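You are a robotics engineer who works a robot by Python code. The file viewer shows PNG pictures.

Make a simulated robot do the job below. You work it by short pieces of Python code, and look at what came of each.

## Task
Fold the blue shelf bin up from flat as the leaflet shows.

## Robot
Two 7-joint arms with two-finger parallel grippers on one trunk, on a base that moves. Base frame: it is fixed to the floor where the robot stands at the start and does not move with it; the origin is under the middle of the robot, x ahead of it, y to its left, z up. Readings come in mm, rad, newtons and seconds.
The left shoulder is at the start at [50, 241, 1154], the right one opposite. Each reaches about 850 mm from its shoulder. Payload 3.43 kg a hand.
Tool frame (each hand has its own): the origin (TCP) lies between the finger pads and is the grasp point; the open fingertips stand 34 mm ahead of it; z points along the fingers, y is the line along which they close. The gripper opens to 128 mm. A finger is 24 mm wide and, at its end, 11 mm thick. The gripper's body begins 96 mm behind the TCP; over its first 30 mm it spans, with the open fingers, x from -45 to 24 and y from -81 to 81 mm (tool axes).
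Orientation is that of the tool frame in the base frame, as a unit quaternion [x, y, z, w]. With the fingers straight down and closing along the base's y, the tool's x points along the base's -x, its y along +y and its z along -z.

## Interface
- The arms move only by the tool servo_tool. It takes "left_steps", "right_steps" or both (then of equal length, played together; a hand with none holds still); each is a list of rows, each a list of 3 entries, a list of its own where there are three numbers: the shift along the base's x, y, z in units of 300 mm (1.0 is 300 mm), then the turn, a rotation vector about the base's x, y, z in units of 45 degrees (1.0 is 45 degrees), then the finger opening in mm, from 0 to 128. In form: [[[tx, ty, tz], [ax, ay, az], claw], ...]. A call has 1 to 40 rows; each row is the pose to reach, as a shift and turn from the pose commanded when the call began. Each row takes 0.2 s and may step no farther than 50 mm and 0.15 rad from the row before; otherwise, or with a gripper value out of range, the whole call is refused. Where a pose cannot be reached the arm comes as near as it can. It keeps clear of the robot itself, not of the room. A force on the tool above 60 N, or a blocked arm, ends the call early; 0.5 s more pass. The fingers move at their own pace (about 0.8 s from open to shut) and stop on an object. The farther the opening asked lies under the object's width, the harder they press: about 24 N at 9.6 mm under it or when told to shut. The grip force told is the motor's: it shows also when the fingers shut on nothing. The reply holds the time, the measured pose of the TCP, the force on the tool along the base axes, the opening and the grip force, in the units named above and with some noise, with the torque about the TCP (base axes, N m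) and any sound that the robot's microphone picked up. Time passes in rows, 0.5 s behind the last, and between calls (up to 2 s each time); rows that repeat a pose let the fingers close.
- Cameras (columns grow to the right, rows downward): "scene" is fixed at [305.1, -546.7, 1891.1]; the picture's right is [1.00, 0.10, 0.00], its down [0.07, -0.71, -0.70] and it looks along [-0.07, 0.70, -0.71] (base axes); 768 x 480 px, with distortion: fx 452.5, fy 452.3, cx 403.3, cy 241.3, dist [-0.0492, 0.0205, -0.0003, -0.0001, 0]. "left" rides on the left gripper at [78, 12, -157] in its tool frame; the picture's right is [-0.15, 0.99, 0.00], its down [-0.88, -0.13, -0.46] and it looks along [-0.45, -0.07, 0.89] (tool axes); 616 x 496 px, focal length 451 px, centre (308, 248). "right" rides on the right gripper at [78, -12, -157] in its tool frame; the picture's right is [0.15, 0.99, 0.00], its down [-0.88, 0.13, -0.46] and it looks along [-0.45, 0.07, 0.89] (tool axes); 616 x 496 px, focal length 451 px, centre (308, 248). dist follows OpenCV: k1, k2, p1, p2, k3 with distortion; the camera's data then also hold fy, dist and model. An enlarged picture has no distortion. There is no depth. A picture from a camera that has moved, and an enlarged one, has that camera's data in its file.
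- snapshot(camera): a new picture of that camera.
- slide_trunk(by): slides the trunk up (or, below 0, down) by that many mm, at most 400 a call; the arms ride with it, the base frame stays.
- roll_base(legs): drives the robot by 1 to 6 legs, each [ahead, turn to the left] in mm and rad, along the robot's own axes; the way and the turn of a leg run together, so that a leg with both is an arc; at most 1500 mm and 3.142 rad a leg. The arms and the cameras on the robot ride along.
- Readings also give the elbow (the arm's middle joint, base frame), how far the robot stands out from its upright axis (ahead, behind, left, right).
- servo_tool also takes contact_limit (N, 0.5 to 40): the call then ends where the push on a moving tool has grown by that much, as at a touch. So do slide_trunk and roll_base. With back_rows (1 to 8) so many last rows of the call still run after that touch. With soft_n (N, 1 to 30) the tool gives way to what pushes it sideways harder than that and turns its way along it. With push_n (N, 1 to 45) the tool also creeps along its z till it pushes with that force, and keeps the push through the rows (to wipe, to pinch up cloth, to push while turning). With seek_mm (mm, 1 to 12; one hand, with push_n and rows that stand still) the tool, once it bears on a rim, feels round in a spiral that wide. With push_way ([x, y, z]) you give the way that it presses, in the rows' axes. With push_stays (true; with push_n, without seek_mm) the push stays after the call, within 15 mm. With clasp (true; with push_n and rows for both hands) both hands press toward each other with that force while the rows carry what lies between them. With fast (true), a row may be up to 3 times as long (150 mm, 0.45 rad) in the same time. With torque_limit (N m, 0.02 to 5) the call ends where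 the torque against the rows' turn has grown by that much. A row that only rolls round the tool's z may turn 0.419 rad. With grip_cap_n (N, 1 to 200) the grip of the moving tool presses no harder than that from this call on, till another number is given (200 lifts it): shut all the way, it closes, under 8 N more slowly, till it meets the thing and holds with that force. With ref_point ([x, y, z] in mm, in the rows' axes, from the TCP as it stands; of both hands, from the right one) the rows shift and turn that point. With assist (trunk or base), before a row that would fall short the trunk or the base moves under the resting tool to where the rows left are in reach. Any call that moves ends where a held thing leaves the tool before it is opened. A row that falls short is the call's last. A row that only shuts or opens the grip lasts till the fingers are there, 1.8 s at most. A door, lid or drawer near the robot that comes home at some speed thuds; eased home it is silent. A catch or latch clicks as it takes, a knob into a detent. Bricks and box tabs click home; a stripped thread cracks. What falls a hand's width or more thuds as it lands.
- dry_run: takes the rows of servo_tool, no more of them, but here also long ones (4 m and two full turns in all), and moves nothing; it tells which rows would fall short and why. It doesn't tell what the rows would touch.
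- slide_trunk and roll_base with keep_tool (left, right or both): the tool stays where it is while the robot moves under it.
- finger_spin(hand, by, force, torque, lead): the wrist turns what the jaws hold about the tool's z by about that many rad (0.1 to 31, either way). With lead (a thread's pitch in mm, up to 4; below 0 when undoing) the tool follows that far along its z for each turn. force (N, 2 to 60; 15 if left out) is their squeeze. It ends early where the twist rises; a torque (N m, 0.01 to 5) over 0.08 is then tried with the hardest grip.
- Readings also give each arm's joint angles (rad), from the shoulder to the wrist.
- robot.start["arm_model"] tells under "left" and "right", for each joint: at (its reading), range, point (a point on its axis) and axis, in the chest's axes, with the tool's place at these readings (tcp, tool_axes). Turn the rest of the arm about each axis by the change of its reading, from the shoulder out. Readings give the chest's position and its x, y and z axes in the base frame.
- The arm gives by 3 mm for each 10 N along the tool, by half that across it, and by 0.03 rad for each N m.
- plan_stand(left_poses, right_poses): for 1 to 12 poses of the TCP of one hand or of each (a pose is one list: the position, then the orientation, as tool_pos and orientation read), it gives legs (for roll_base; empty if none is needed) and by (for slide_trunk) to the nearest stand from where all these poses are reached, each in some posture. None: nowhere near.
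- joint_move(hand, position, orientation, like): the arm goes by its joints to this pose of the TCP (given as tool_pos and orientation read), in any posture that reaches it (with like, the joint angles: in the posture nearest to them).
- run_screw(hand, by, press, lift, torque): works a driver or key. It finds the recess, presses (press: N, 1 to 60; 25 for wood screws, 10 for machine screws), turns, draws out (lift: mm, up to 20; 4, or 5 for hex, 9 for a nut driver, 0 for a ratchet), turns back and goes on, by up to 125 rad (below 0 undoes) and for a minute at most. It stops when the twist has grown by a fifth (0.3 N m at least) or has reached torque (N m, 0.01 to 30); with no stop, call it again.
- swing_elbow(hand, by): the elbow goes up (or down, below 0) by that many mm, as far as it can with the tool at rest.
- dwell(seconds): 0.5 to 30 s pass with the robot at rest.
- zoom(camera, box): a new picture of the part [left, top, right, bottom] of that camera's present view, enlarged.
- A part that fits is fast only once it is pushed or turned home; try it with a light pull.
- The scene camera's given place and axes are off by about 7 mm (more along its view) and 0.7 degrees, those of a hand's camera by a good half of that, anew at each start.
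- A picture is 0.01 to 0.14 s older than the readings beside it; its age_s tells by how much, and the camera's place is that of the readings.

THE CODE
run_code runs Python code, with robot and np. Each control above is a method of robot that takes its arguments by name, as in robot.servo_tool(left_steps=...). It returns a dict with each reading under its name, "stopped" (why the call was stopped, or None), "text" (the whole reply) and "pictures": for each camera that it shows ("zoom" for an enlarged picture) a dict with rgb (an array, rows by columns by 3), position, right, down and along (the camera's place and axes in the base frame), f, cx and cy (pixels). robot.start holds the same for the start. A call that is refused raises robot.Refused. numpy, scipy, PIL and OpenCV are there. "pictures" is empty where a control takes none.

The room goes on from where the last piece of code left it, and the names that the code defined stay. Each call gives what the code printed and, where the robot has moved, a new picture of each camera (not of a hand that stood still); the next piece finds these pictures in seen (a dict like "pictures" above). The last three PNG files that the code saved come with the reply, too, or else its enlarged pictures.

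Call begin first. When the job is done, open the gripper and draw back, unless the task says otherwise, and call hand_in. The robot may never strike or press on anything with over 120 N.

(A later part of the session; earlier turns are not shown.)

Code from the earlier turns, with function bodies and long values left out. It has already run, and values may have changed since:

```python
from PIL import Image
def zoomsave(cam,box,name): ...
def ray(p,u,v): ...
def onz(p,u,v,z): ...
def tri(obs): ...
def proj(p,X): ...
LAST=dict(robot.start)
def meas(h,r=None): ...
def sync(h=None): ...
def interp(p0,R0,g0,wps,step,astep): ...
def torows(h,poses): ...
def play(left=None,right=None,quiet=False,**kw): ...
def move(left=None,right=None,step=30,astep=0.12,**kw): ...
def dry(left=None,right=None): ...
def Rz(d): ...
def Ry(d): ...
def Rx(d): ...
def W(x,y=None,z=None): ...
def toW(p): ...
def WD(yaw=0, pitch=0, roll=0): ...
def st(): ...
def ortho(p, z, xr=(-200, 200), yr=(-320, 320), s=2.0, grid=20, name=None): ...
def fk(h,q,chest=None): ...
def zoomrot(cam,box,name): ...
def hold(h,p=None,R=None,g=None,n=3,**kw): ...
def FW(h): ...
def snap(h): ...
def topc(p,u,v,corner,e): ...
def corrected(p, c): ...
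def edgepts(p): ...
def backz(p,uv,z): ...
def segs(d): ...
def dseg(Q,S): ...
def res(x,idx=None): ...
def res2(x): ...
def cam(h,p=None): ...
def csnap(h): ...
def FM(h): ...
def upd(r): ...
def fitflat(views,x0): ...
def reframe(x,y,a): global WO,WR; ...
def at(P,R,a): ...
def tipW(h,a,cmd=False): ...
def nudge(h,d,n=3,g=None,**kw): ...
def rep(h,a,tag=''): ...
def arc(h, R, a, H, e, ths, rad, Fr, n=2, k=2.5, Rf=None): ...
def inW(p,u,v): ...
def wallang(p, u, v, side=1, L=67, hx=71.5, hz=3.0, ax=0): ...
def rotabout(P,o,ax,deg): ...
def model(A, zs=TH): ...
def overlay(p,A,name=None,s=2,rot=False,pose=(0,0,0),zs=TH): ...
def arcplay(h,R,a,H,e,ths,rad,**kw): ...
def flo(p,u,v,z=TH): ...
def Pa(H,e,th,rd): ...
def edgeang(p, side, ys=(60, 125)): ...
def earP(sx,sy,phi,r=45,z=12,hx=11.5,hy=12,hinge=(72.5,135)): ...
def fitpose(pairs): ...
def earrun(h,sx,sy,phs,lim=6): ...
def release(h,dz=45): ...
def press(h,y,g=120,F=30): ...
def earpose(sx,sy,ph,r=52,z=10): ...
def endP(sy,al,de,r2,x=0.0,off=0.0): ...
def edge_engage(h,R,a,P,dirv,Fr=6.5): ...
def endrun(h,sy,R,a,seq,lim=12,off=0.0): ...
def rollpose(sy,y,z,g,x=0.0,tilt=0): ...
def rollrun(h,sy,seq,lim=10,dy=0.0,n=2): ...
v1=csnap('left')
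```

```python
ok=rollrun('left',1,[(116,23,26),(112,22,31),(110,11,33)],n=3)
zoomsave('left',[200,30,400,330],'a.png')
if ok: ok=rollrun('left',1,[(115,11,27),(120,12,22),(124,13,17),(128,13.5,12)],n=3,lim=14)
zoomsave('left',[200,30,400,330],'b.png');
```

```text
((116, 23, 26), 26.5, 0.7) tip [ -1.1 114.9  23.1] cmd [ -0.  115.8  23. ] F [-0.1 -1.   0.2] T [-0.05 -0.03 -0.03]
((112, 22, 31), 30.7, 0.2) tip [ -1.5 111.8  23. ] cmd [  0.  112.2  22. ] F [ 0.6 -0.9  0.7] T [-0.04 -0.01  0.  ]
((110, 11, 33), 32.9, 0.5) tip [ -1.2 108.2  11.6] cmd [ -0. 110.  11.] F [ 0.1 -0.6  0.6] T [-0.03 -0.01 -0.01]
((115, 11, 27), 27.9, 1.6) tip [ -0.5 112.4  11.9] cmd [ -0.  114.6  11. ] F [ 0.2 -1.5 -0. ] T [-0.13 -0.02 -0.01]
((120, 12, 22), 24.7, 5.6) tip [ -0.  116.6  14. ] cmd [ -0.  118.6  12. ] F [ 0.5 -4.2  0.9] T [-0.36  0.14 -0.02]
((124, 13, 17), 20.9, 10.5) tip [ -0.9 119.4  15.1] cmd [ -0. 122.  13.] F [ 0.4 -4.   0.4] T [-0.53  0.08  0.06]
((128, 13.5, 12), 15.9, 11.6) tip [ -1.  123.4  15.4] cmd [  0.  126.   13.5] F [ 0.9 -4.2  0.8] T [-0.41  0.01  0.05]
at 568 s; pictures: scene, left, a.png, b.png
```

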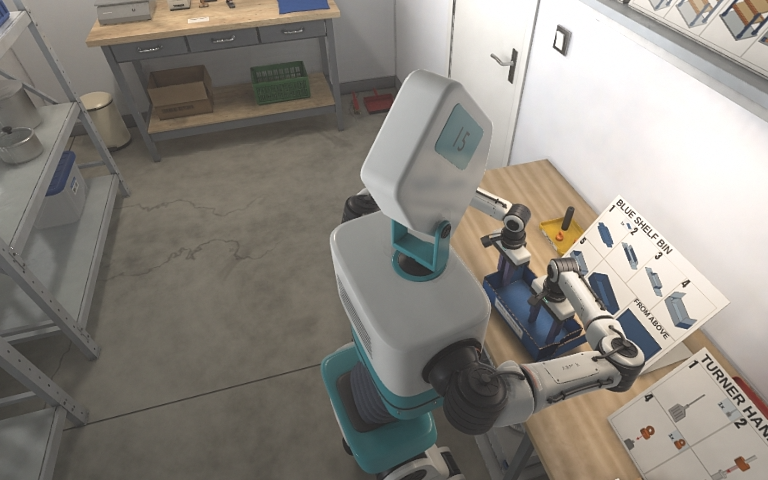

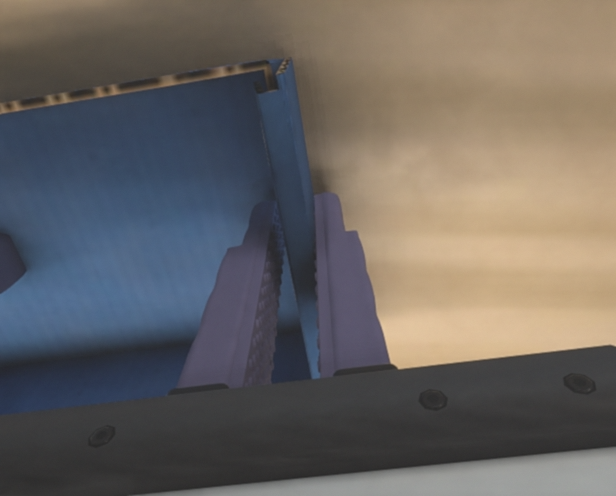

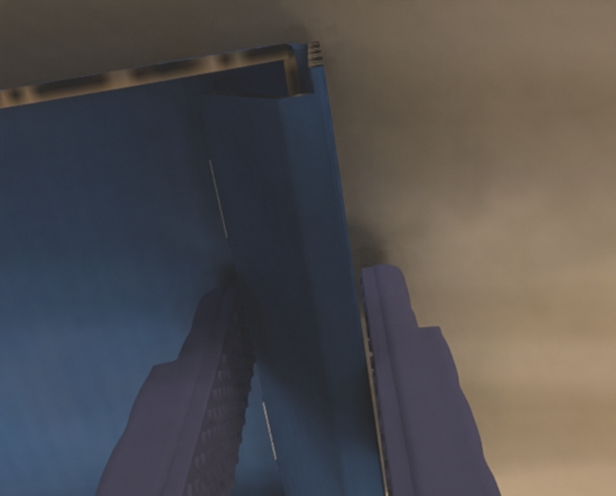

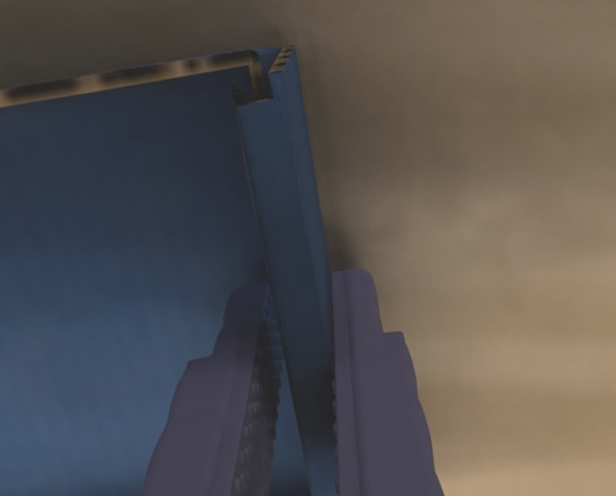

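```python
ok=rollrun('left',1,[(131,13.5,8),(133.5,13,4)],n=3,lim=14)
print(LAST['text'])
zoomsave('left',[200,30,400,330],'b.png');
```

```text
((131, 13.5, 8), 10.2, 5.4) tip [  0.2 130.6  14.8] cmd [ -0.  129.9  13.5] F [-1.  -0.9  2.1] T [-0.17 -0.04  0.  ]
((133.5, 13, 4), 9.4, 12.3) tip [  0.3 131.1  14.8] cmd [  0.  130.8  13. ] F [-0.7 -0.1  2.4] T [-0.19  0.13  0.01]
time_s: 570.0
left_tool_pos: [527.4, 385.8, 829.4]
left_orientation: [-0.266, 0.964, -0.001, 0.001]
left_force: [-0.9, -1.3, 2.3]
left_mean force: [-0.56, -0.41, 2.45]
left_ft_torque: [-0.23, 0.02, 0.01]
left_opening: 9.4
left_grip_force: 12.3
left_joint angles: [1.293, 0.695, -1.578, 1.66, 1.342, -1.408, 0.977]
left_elbow: [251.8, 495.9, 1117.5]
right_tool_pos: [628.7, 216.0, 816.8]
right_orientation: [-0.264, 0.964, 0.002, 0.002]
right_force: [-0.5, -2.9, 24.9]
right_mean force: [-0.78, -2.12, 25.1]
right_still pressing with: 25
right_ft_torque: [-0.34, -0.05, 0.05]
right_opening: 69.8
right_grip_force: 0.0
right_joint angles: [1.356, 0.183, -1.71, 1.374, 1.393, -1.356, 1.236]
right_elbow: [667.7, -76.4, 1117.7]
left joints allow a turn about the tool's z of: [4.014, -2.094]
trunk travel left (down, up): [-359.0, 42.0]
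robot x, y, heading: [225.4, -19.1, 0.546]
stands out: [516.0, 280.0, 486.0, 341.0]
chest position: [222.6, -20.2, 1185.8]
chest axes: [[0.8542, 0.5199, 0.0022], [-0.5199, 0.8542, 0.0001], [-0.0019, -0.0013, 1.0]]
at 570 s; pictures: scene, left, b.png
```

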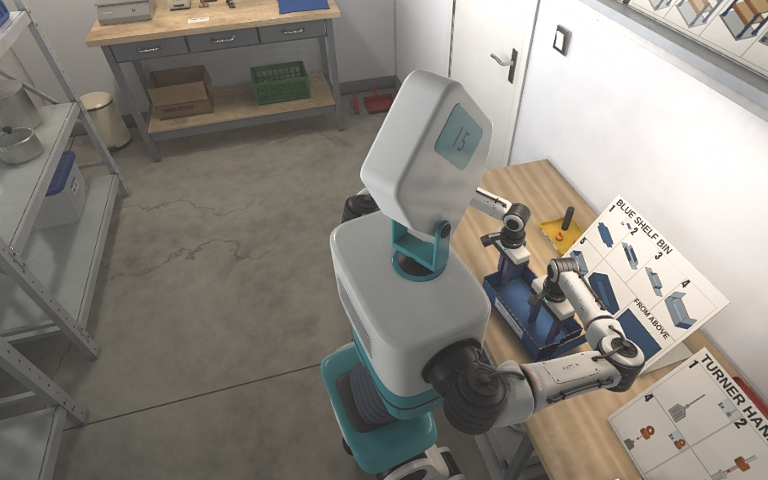

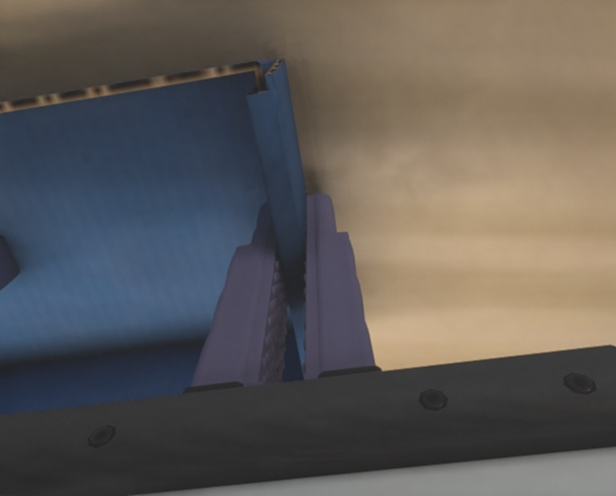

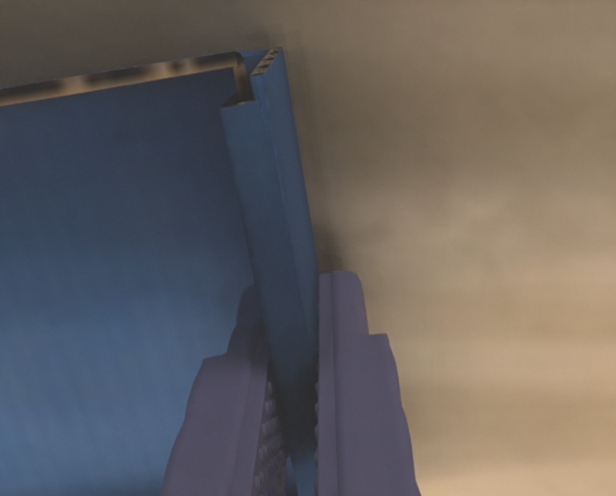

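```python
print([k for k in LAST.keys()])
ok=rollrun('left',1,[(130,13,12),(126,13,18),(118,14,30),(100,16,60)],n=3,lim=14)
print(LAST['text'])
zoomsave('left',[200,30,400,330],'b.png');
```

```text
['stopped', 'text', 'time_s', 'left_tool_pos', 'left_orientation', 'left_force', 'left_ft_torque', 'left_opening', 'left_grip_force', 'left_joint angles', 'left_elbow', 'right_tool_pos', 'right_orientation', 'right_force', 'right_ft_torque', 'right_opening', 'right_grip_force', 'right_joint angles', 'right_elbow', 'trunk travel left (down, up)', 'robot x, y, heading', 'stands out', 'chest position', 'chest axes', 'pictures', 'arm_model', "right joints allow a turn about the tool's z of", "left joints allow a turn about the tool's z of", 'stopped in row 12 (left hand)', 'taken', 'stopped in row 10 (left hand)', 'stopped in row 6 (right hand)', 'right_still pressing with', 'stopped in row 11 (left hand)', 'stopped in row 6 (left hand)', 'stopped in row 7 (left hand)', 'left_still pressing with', 'stopped in row 9 (right hand)', 'stopped in row 8 (right hand)', 'stopped in row 7 (right hand)', 'stopped in row 8 (left hand)', 'left_mean force', 'right_mean force']
((130, 13, 12), 12.1, 0.0) tip [ -0.9 128.6  12.8] cmd [ -0. 130.  13.] F [-0.2  0.2  0.2] T [-0.01  0.02 -0.03]
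   >> ['heard: click, click']
((126, 13, 18), 17.8, 0.0) tip [ -1.1 125.2  12.9] cmd [  0.  126.1  13. ] F [-0.4 -0.6 -0.2] T [ 0.01 -0.01 -0.01]
((118, 14, 30), 30.1, 0.1) tip [ -0.7 117.8  15.1] cmd [  0. 118.  14.] F [-0.1 -0.4 -0. ] T [ 0.03 -0.01  0.  ]
((100, 16, 60), 60.3, 0.0) tip [ -1.8 100.   17.5] cmd [ 0.  99.8 16. ] F [ 0.  -0.1  0.2] T [0.01 0.   0.  ]
time_s: 572.9
left_tool_pos: [528.6, 379.7, 832.2]
left_orientation: [-0.265, 0.964, 0.001, 0.0]
left_force: [-0.5, 0.4, -0.3]
left_mean force: [0.06, -0.1, 0.22]
left_ft_torque: [0.01, 0.01, 0.0]
left_opening: 60.3
left_grip_force: 0.0
left_joint angles: [1.295, 0.682, -1.576, 1.663, 1.34, -1.417, 0.991]
left_elbow: [257.0, 490.6, 1118.1]
right_tool_pos: [628.7, 216.0, 816.8]
right_orientation: [-0.264, 0.964, 0.002, 0.002]
right_force: [0.0, -3.2, 25.9]
right_mean force: [-1.19, -2.13, 24.68]
right_still pressing with: 25
right_ft_torque: [-0.38, -0.05, 0.03]
right_opening: 69.8
right_grip_force: 0.1
right_joint angles: [1.356, 0.183, -1.71, 1.374, 1.393, -1.356, 1.236]
right_elbow: [667.7, -76.4, 1117.7]
left joints allow a turn about the tool's z of: [4.014, -2.094]
trunk travel left (down, up): [-359.0, 42.0]
robot x, y, heading: [225.4, -19.1, 0.546]
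stands out: [515.0, 280.0, 482.0, 341.0]
chest position: [222.7, -20.1, 1185.7]
chest axes: [[0.8542, 0.5199, 0.0021], [-0.5199, 0.8542, 0.0], [-0.0017, -0.0011, 1.0]]
at 573 s; pictures: scene, left, b.png
```

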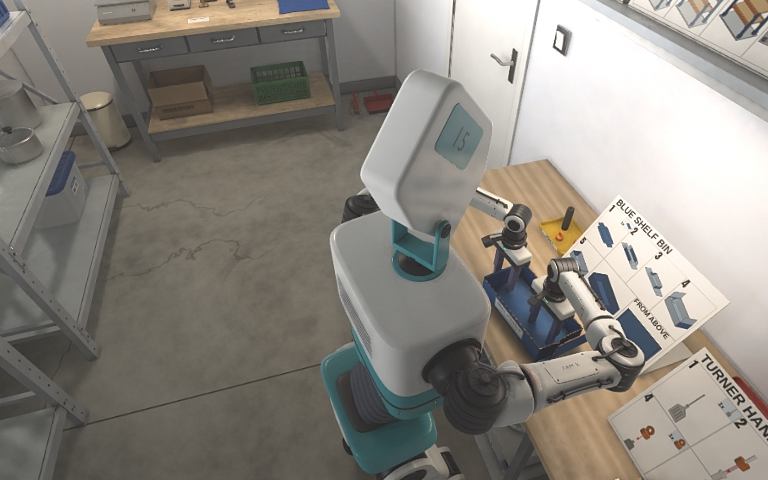

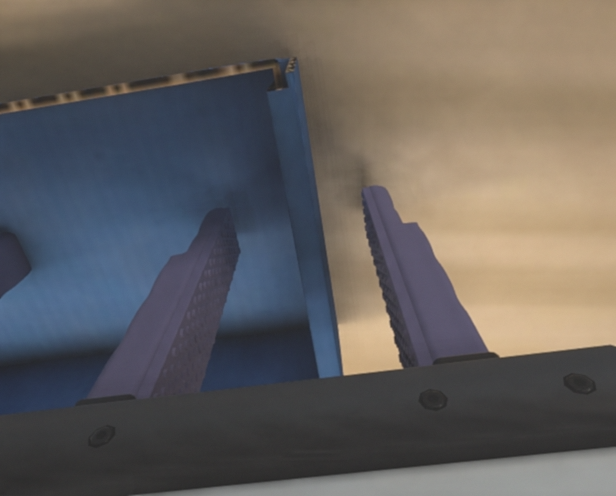

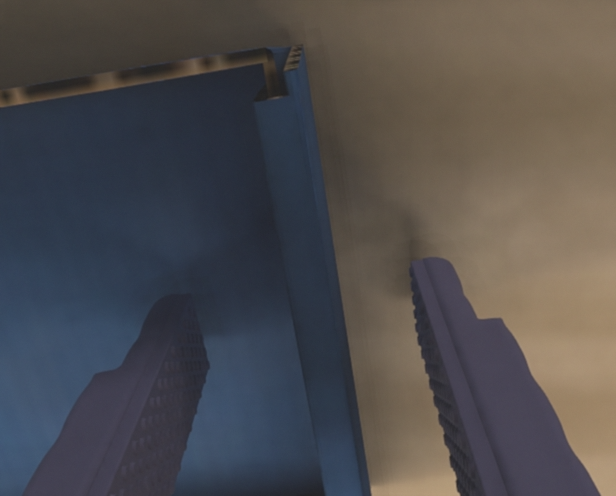

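```python
move(left=[rollpose(1,100,100,60),rollpose(1,120,140,60)],step=15,quiet=True)
release('right')
move(right=[(W(0,-65,200),WD(),70),rollpose(-1,205,170,75)],quiet=True); hold('right')
move(left=[(W(0,62,150),WD(),70)],quiet=True); hold('left')
vl=csnap('left'); vr=csnap('right')
A=dict(F=90,N=90,FL=90,NL=90,FR=92,NR=90,L=90,fL=180,R=62,fR=24)
overlay(vr,A,'a.png');overlay(vl,A,'b.png');
```

```text
at 583 s; pictures: scene, right, left, a.png, b.png
```

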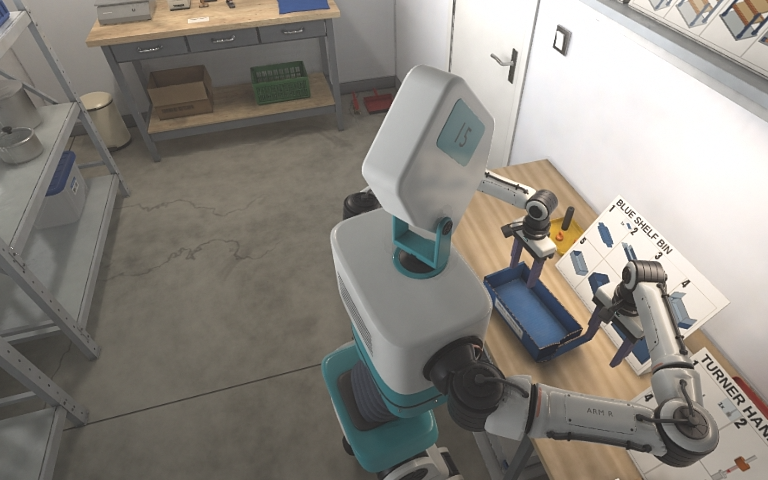

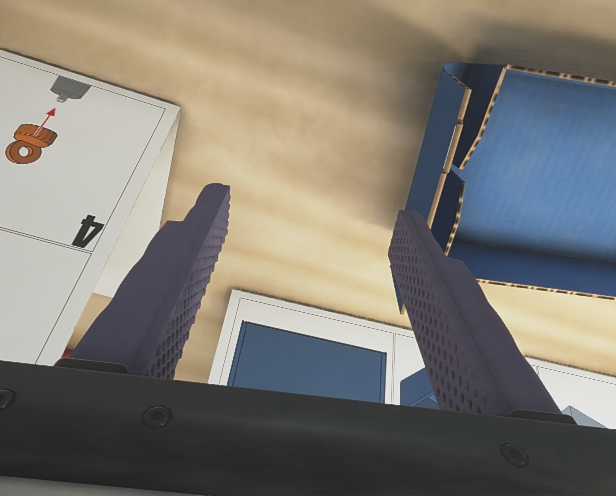

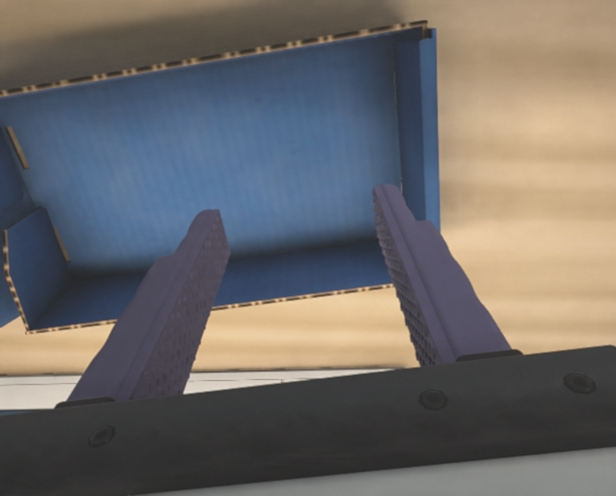

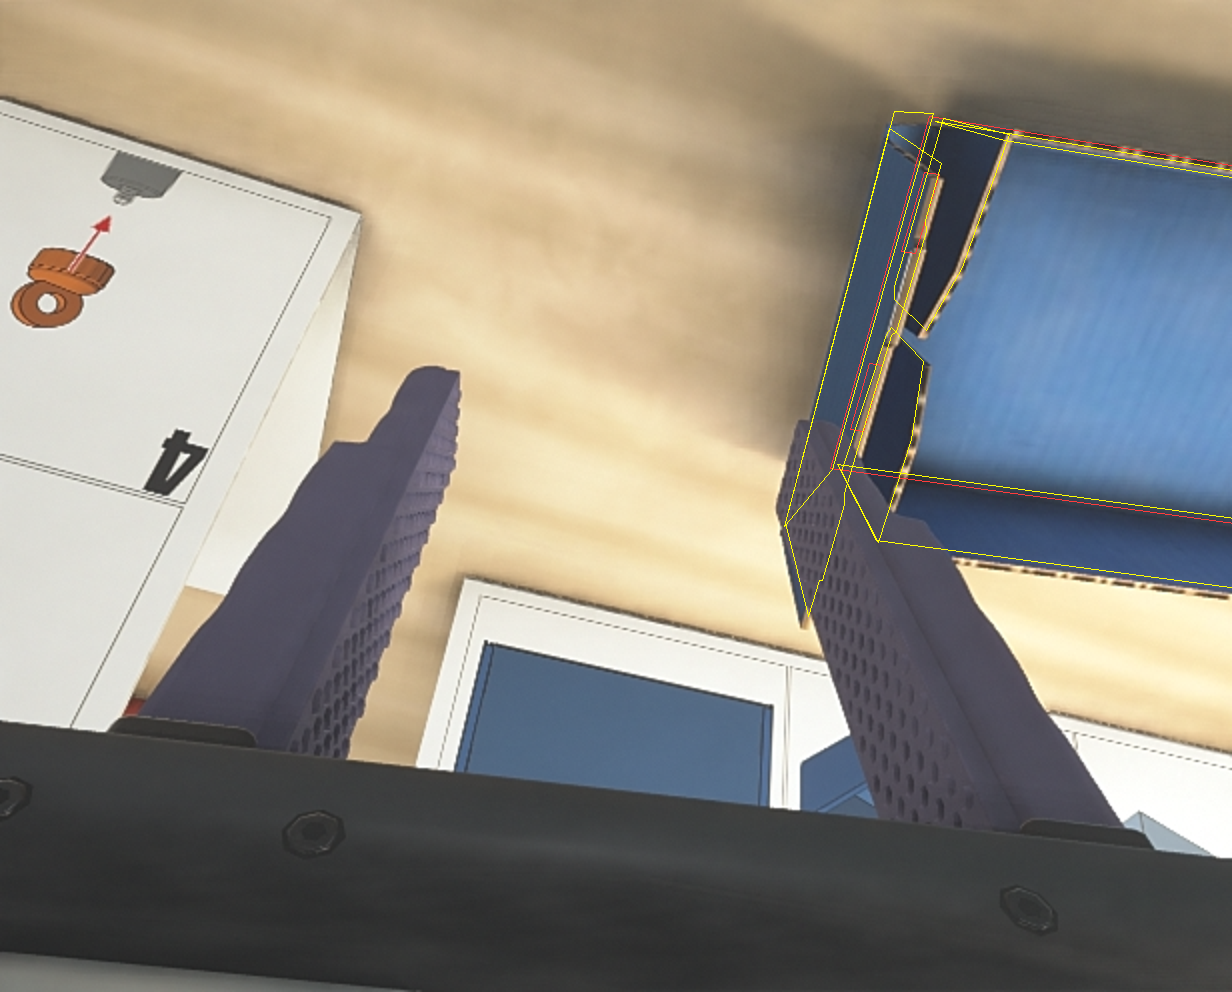

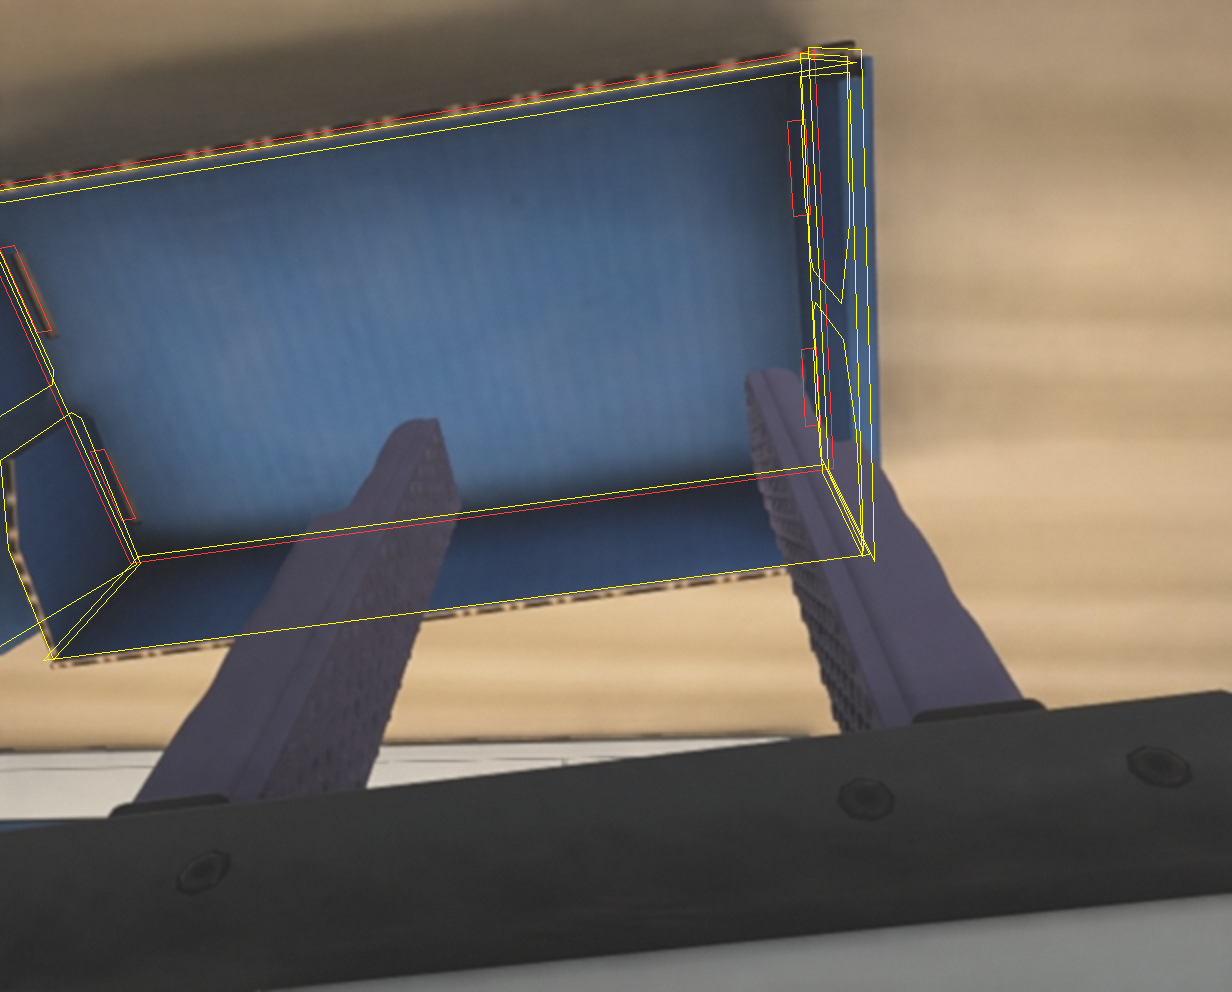

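```python
press('left',60,g=70,F=25)
move(right=[rollpose(-1,207,165,75),rollpose(-1,207,110,75)],step=15,quiet=True)
ok=rollrun('right',-1,[(180,110,75),(150,113,75),(128,114,75),(112,108,75),(100,96,75),(93,84,75),(91,74,75)])
v1=csnap('right'); overlay(v1,dict(F=90,N=90,FL=90,NL=90,FR=90,NR=90,L=90,fL=180,R=90,fR=90),'a.png');
```

```text
press tip [-1.9 60.7  1. ] cmd [-1.9 60.7  1. ] F [-5.1  2.4 21.4] T [0.05 0.22 0.01]
((180, 110, 75), 74.8, 0.0) tip [   0.4 -180.4  107.1] cmd [  -0.  -180.1  110. ] F [-0.7  0.2  0. ] T [-0.02 -0.02  0.04]
((150, 113, 75), 74.7, 0.1) tip [   0.1 -149.1  111. ] cmd [  -0.  -150.1  113. ] F [1.4 0.6 0.2] T [-0.03 -0.02 -0.01]
((128, 114, 75), 74.6, 0.1) tip [   0.1 -129.6  111.9] cmd [  -0.  -128.2  114. ] F [ 0.  -1.3 -1.1] T [-0.08  0.    0.  ]
((112, 108, 75), 74.7, 0.1) tip [   0.6 -111.8  106.7] cmd [  -0.  -112.1  108. ] F [ 0.3 -3.1  0.4] T [-0.06 -0.01 -0.02]
((100, 96, 75), 74.8, 0.0) tip [   0.3 -101.4   95.5] cmd [  -0.  -100.1   96. ] F [-0.4 -0.9  1.7] T [0.01 0.02 0.02]
((93, 84, 75), 74.7, 0.1) tip [  0.6 -92.8  82.9] cmd [ -0.  -93.2  84. ] F [ 0.5 -2.3  1.4] T [ 0.01  0.   -0.02]
((91, 74, 75), 74.9, 0.0) tip [ -0.3 -89.3  73.8] cmd [  0.  -91.1  74. ] F [-0.7 -1.2  2.6] T [0.08 0.01 0.01]
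at 599 s; pictures: scene, right, left, a.png
```

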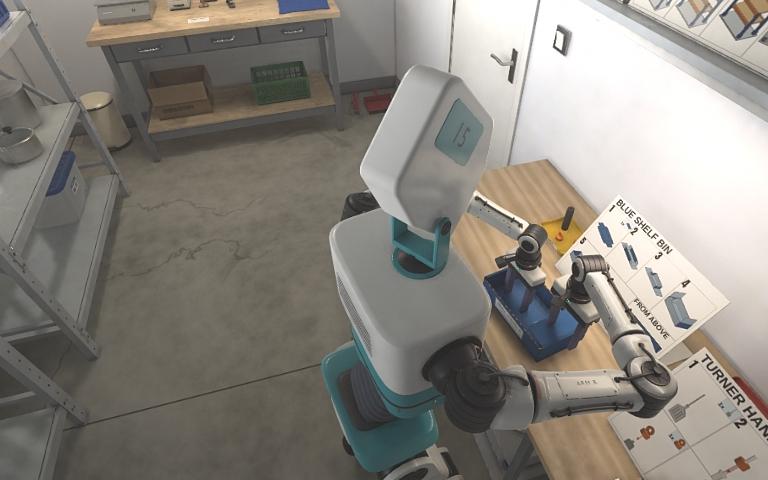

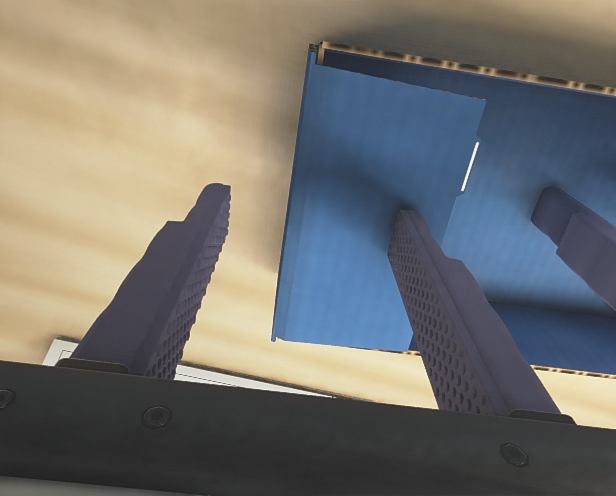

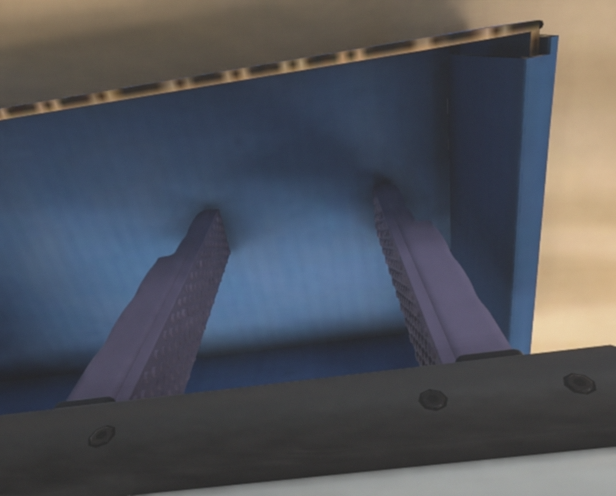

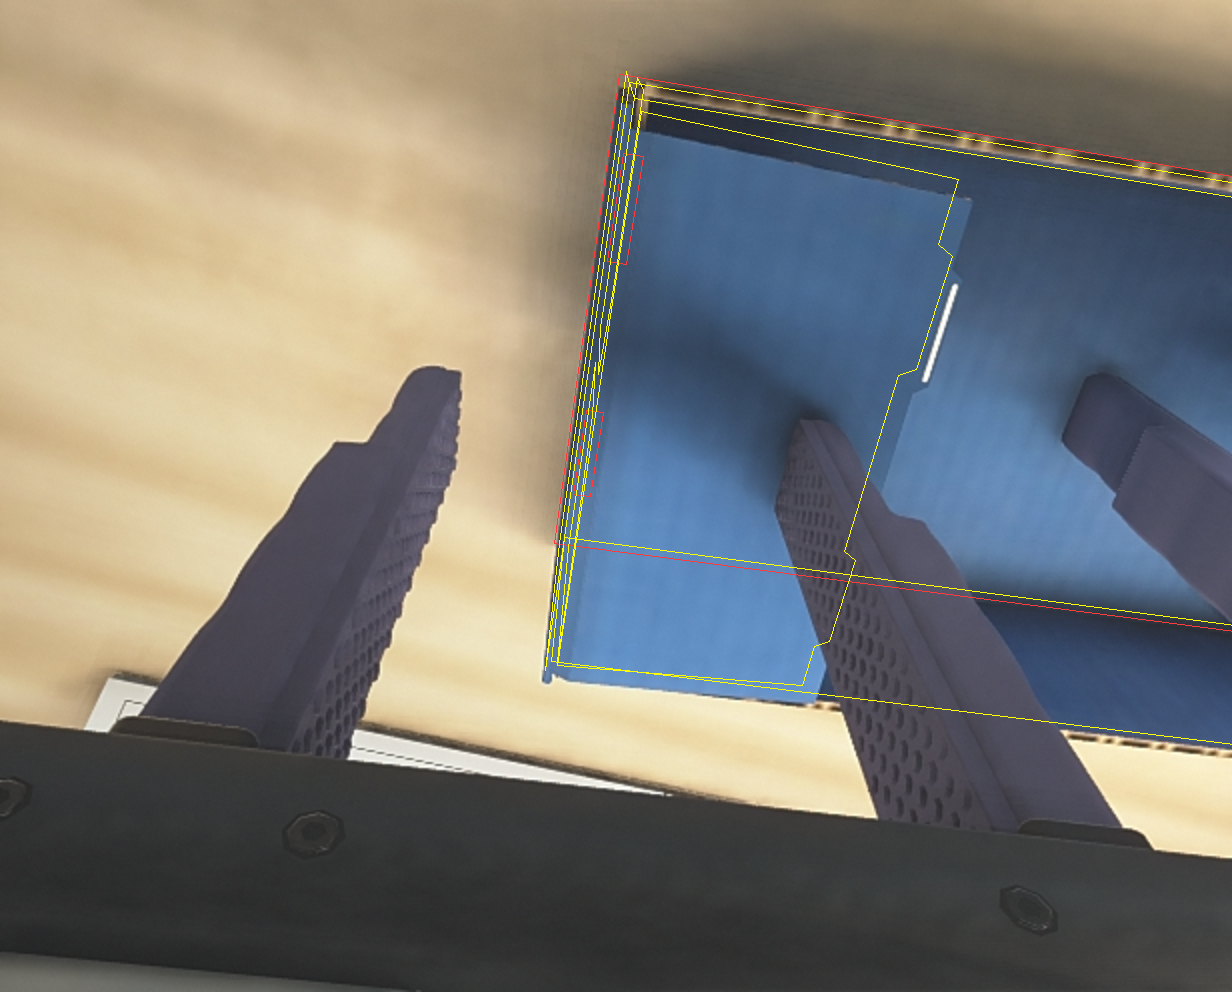

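```python
ok=rollrun('right',-1,[(91,64,68),(92,56,58),(94,48,50),(98,40,45),(103,33,39),(110,27,32),(111,21,32),(110,13,32)],n=3)
zoomsave('right',[220,20,420,320],'a.png')
if ok: ok=rollrun('right',-1,[(115,13,27),(120,14,22),(124,15,17),(128,15.5,12)],n=3,lim=14)
zoomsave('right',[220,20,420,320],'b.png');
```

```text
((91, 64, 68), 68.0, 0.2) tip [  0.1 -89.2  64.1] cmd [  0. -91.  64.] F [0.1 0.7 2. ] T [ 0.09  0.   -0.03]
((92, 56, 58), 58.2, 0.1) tip [  0.3 -91.2  56.4] cmd [ -0.  -91.9  56. ] F [-1.   0.3  1.7] T [0.07 0.04 0.01]
((94, 48, 50), 50.0, 0.2) tip [  0.8 -93.1  46.9] cmd [ -0. -94.  48.] F [-0.2  0.7  1.7] T [ 0.09  0.01 -0.03]
((98, 40, 45), 45.2, 0.1) tip [  0.9 -97.3  39.3] cmd [ -0.  -97.9  40. ] F [0.2 0.4 2. ] T [ 0.05 -0.01  0.02]
((103, 33, 39), 39.8, 0.9) tip [   0.5 -101.6   32.3] cmd [  -0.  -102.6   33. ] F [0.1 2.1 1.4] T [ 0.11 -0.03  0.  ]
((110, 27, 32), 32.4, 0.8) tip [   0.  -111.2   25.7] cmd [   0.  -109.8   27. ] F [0.4 1.5 2.3] T [ 0.09 -0.03 -0.01]
((111, 21, 32), 32.4, 0.9) tip [   1.4 -110.2   19.8] cmd [  -0.  -110.8   21. ] F [0.1 1.7 1.8] T [0.05 0.01 0.01]
((110, 13, 32), 32.4, 1.1) tip [  -0.2 -109.4   12.5] cmd [   0.  -109.8   13. ] F [0.4 0.9 1.2] T [0.07 0.03 0.02]
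((115, 13, 27), 28.8, 3.1) tip [   0.3 -111.3   10.8] cmd [   0.  -114.1   13. ] F [ 0.9  3.3 -0.3] T [0.14 0.01 0.01]
((120, 14, 22), 24.2, 6.0) tip [   0.7 -115.6   13.6] cmd [  -0.  -118.9   14. ] F [-0.4  3.8  1. ] T [ 0.36  0.01 -0.02]
((124, 15, 17), 21.9, 11.9) tip [   0.3 -118.9   13.9] cmd [  -0.  -121.5   15. ] F [-0.3  4.6 -0.7] T [ 0.61 -0.07 -0.06]
((128, 15.5, 12), 16.2, 12.2) tip [   1.2 -124.5   14.3] cmd [   0.  -125.9   15.5] F [-0.2  3.3  0.3] T [0.39 0.07 0.02]
at 611 s; pictures: scene, right, a.png, b.png
```

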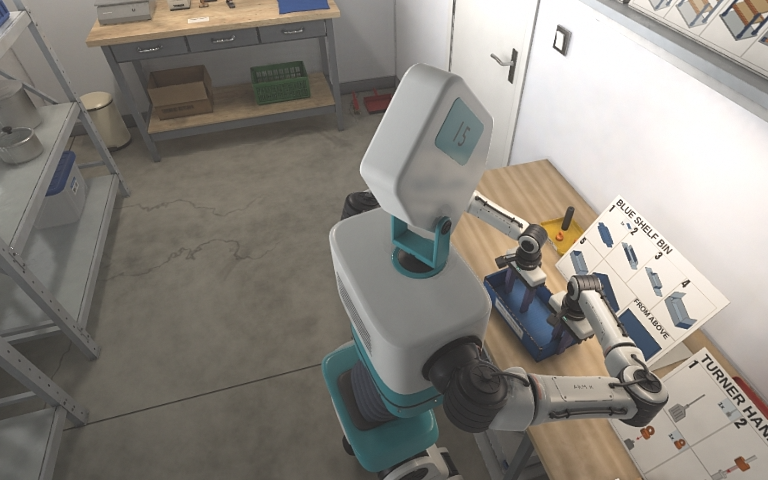

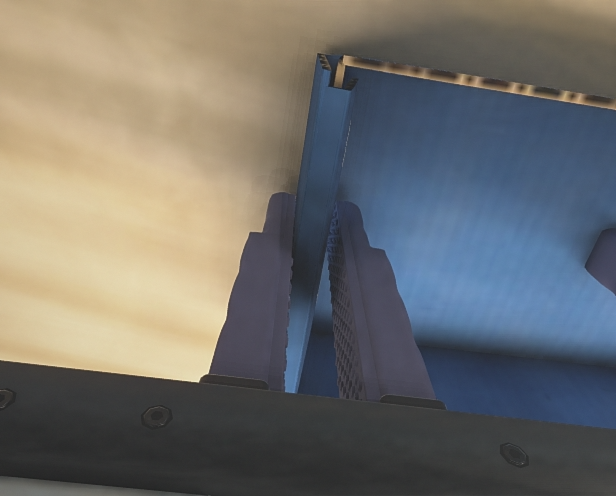

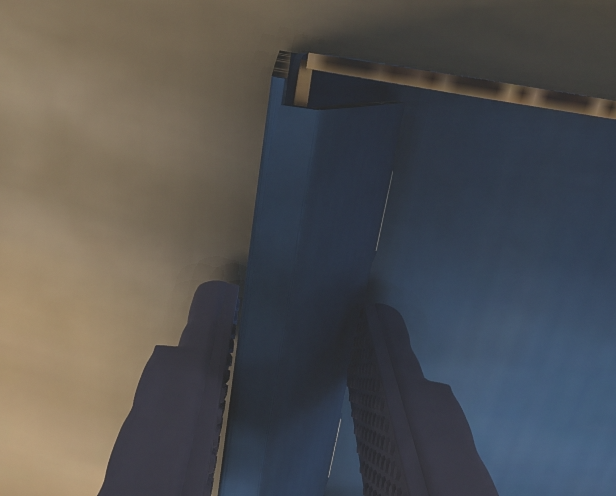

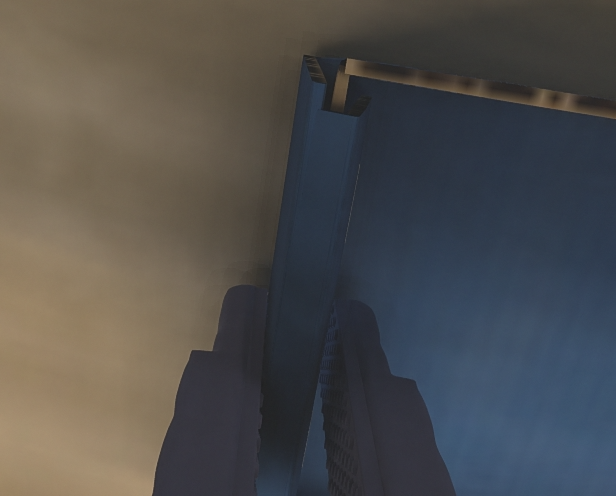

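```python
ok=rollrun('right',-1,[(131,15.5,8),(133.5,15,4)],n=3,lim=14)
if ok: ok=rollrun('right',-1,[(130,15,12),(126,15,18),(118,16,30),(100,18,60)],n=3,lim=14)
zoomsave('right',[220,20,420,320],'b.png');
```

```text
((131, 15.5, 8), 11.8, 13.2) tip [   0.3 -127.9   14.2] cmd [  -0.  -129.1   15.5] F [-0.4  1.9  0.6] T [ 0.33 -0.02 -0.04]
((133.5, 15, 4), 8.7, 16.8) tip [   0.6 -132.    14.4] cmd [   0.  -131.2   15. ] F [-0.1  1.3  2.4] T [ 0.09 -0.06  0.04]
((130, 15, 12), 12.0, 0.1) tip [   1.2 -129.    13.3] cmd [  -0. -130.   15.] F [0.2 0.1 0.5] T [0. 0. 0.]
   >> ['heard: click, click']
((126, 15, 18), 18.0, 0.1) tip [   0.8 -125.    13.2] cmd [   0. -126.   15.] F [-0.   0.   0.3] T [-0.02  0.02  0.03]
((118, 16, 30), 29.8, 0.0) tip [   0.1 -118.3   14.1] cmd [   0.  -118.1   16. ] F [ 0.3  0.4 -0.4] T [-0.    0.01 -0.06]
((100, 18, 60), 59.8, 0.1) tip [  1.5 -99.1  16.7] cmd [  -0.  -100.1   18. ] F [ 0.5  0.  -0.1] T [0. 0. 0.]
at 615 s; pictures: scene, right, b.png
```

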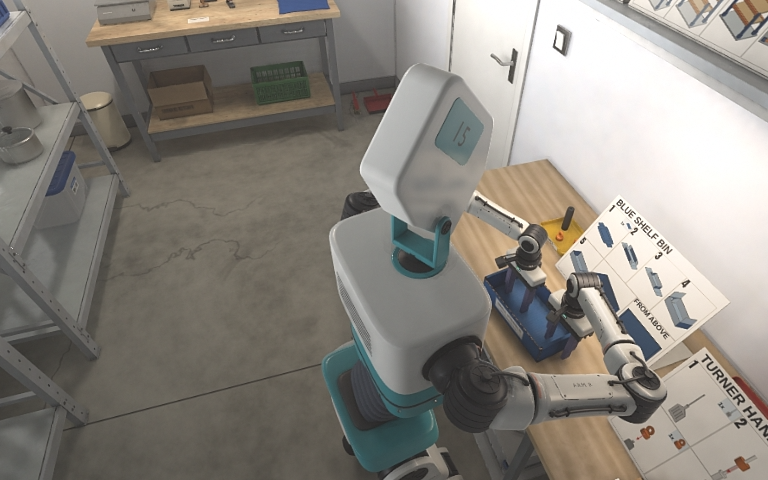

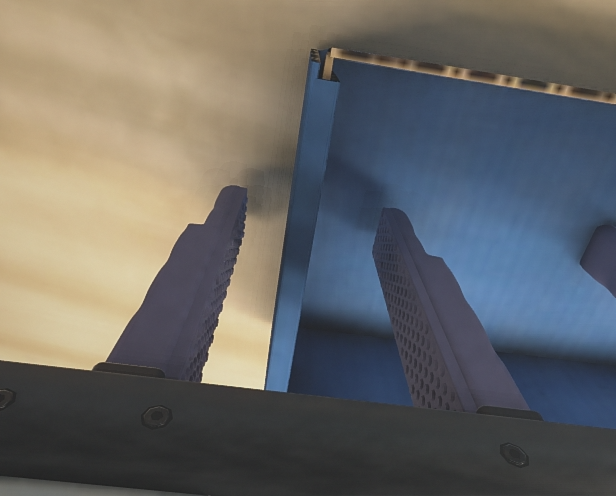

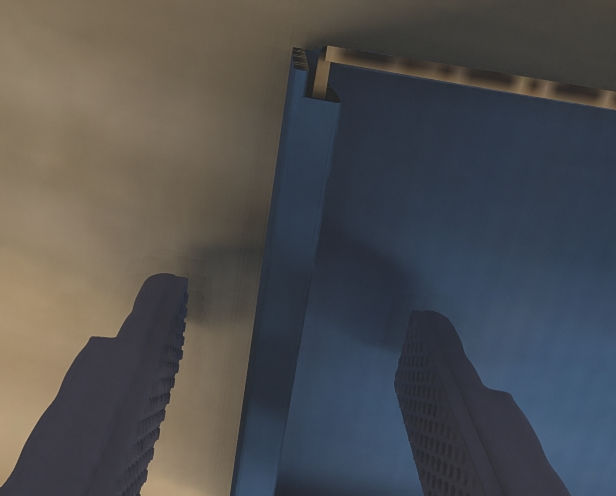

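```python
move(right=[rollpose(-1,100,100,60),rollpose(-1,130,150,60)],step=15,quiet=True)
release('left')
move(left=[(W(0,60,150),WD(),70),(W(-10,150,190),WD(-45),128),(W(0,170,190),WD(-90,0,-5),128)],right=[(W(-10,-160,190),WD(45),128),(W(0,-170,190),WD(90,0,5),128)],quiet=True)
r=upd(robot.dwell(seconds=20)); print([l for l in r['text'].split('\n') if 'heard' in l])
move(right=[(W(-40,-260,220),WD(90,0,5),128)],left=[(W(0,40,150),WD(-90,0,-10),128)],quiet=True); hold('left')
vl=csnap('left')
move(left=[(W(-40,260,220),WD(-90,0,-5),128)],quiet=True)
move(right=[(W(0,-40,150),WD(90,0,10),128)],quiet=True); hold('right')
vr=csnap('right')
A=dict(F=90,N=90,FL=90,NL=90,FR=90,NR=90,L=90,fL=180,R=90,fR=180)
overlay(vl,A,'a.png',rot=True);overlay(vr,A,'b.png',rot=True)
Image.fromarray(np.hstack([vl['rgb'][::-1,::-1],vr['rgb'][::-1,::-1]])).save('c.png')
print(edgeang(vl,1,(-80,40)),edgeang(vl,-1,(-80,40)),edgeang(vr,1,(-40,80)),edgeang(vr,-1,(-40,80)))
```

```text
[]
89.5 88.0 88.5 89.0
at 652 s; pictures: scene, right, left, a.png, b.png, c.png
```

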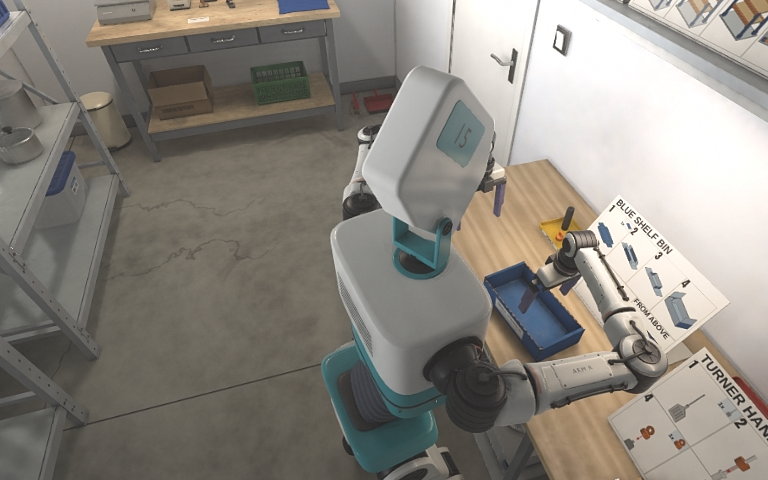

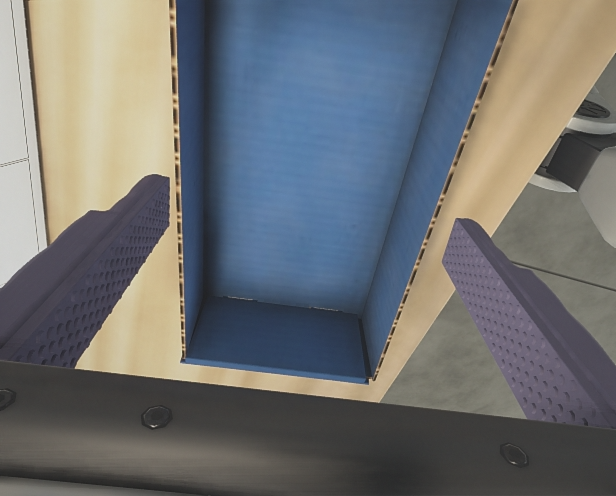

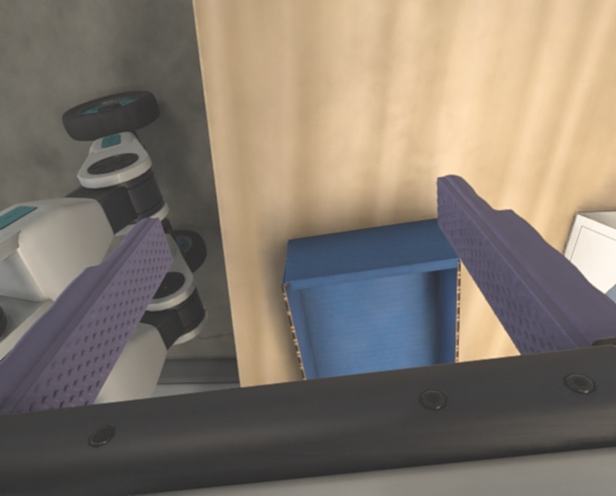

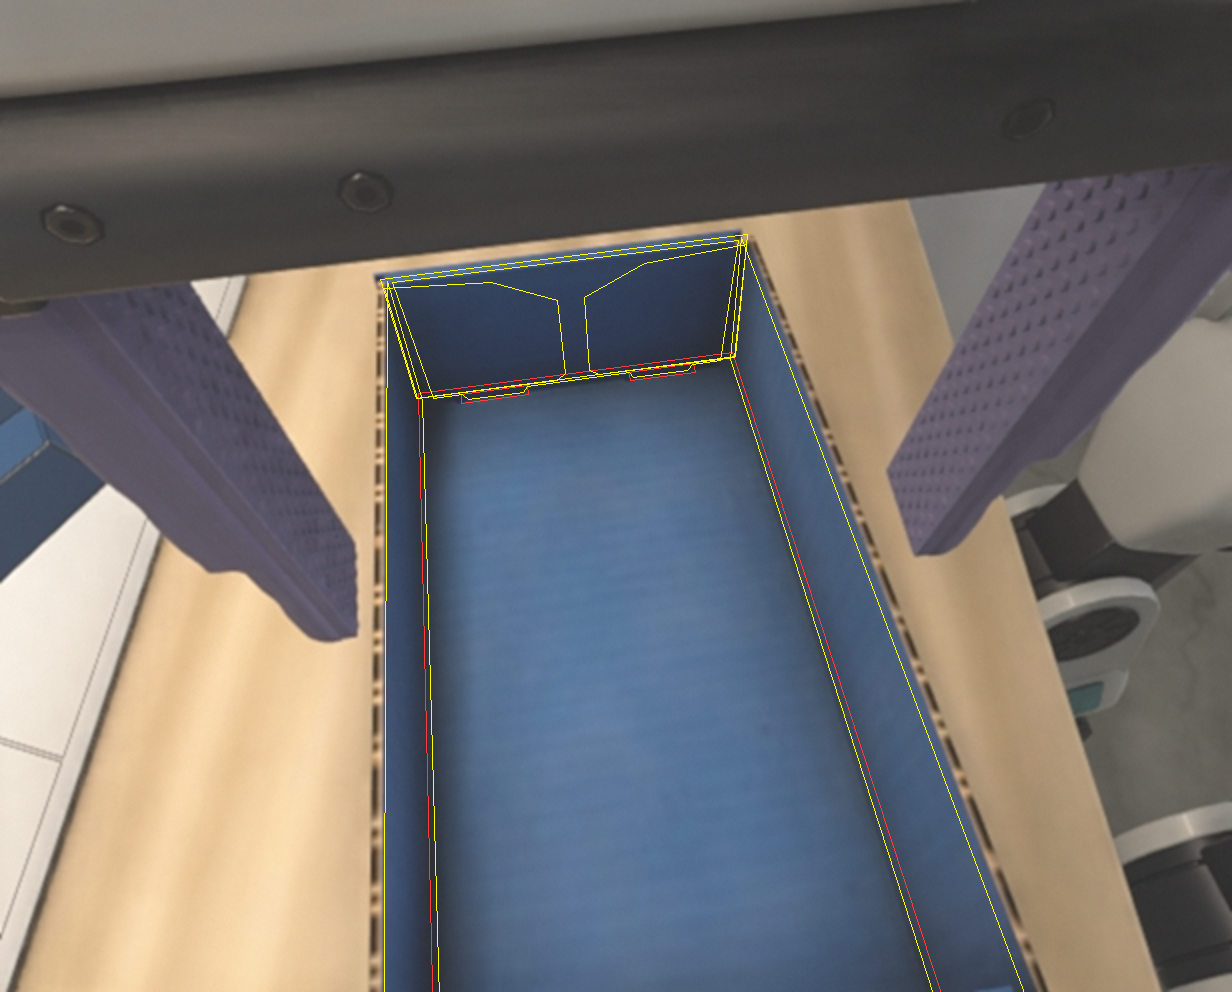

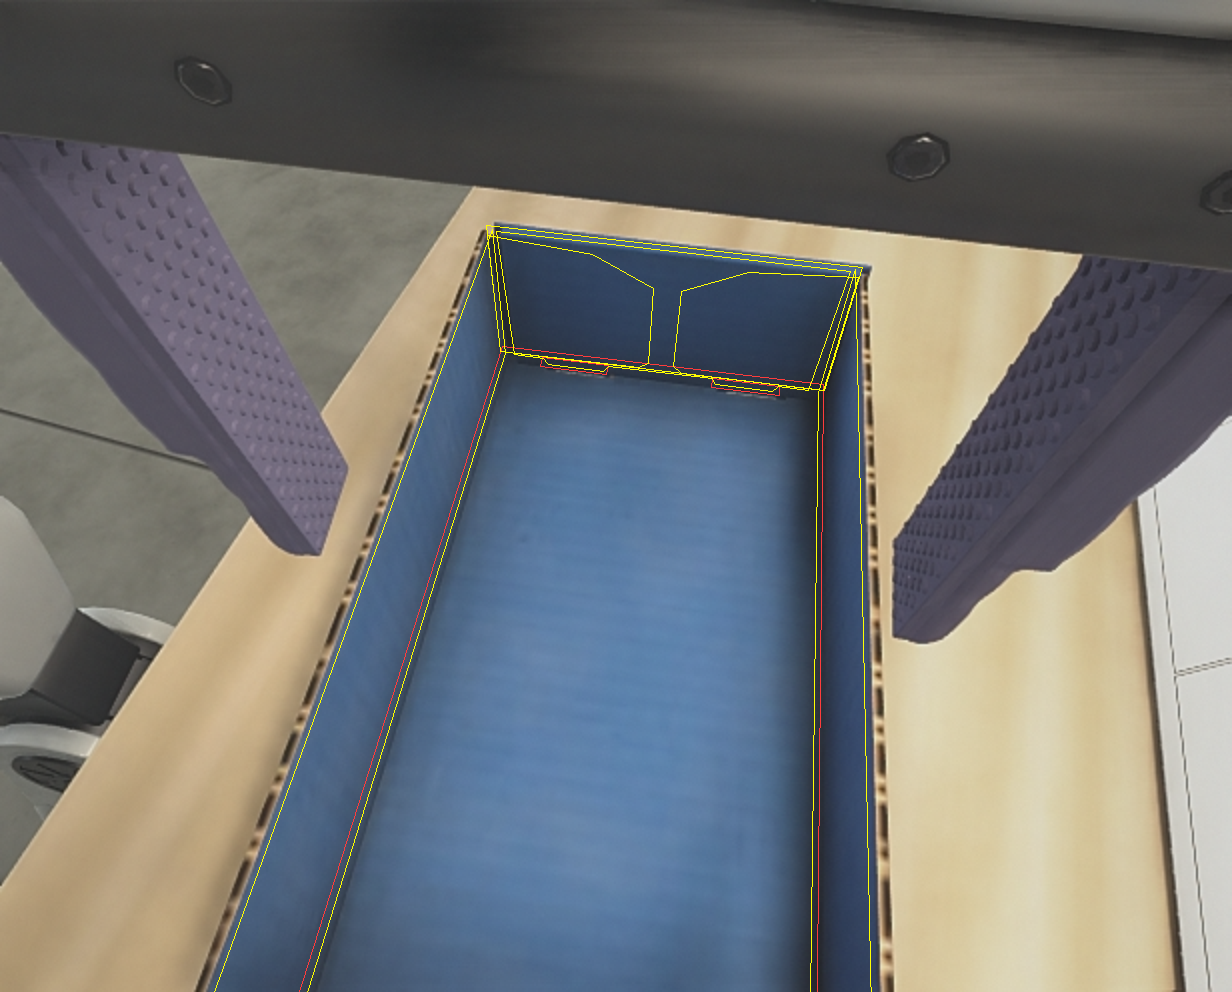

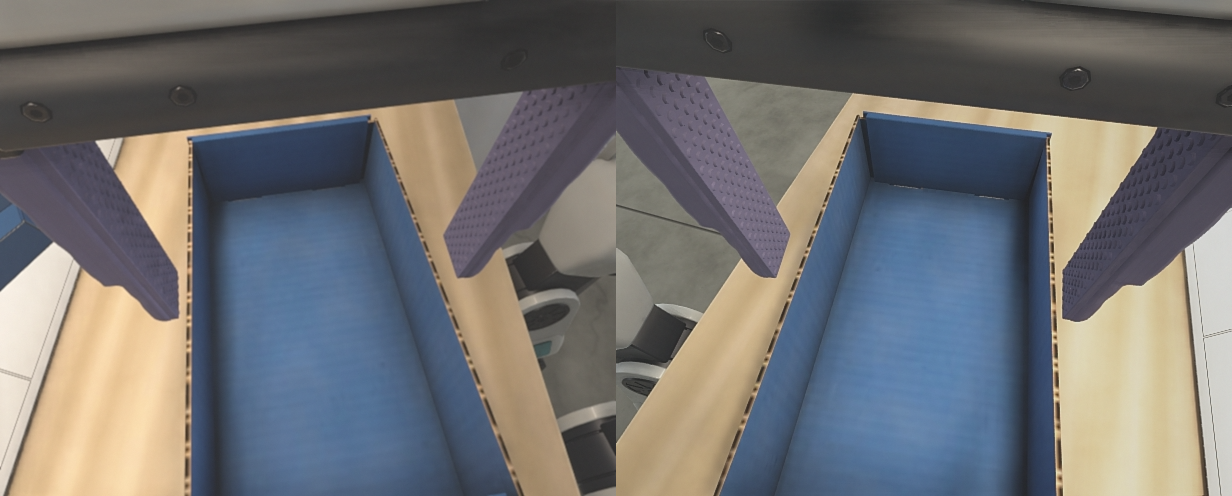

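```python
zoomrot('right',[195,260,385,400],'a.png')
move(right=[(W(-40,-260,220),WD(90,0,5),128)],quiet=True)
move(left=[(W(0,40,150),WD(-90,0,-10),128)],quiet=True); hold('left')
zoomrot('left',[235,260,435,400],'b.png');
```

```text
at 657 s; pictures: scene, right, left, a.png, b.png
```

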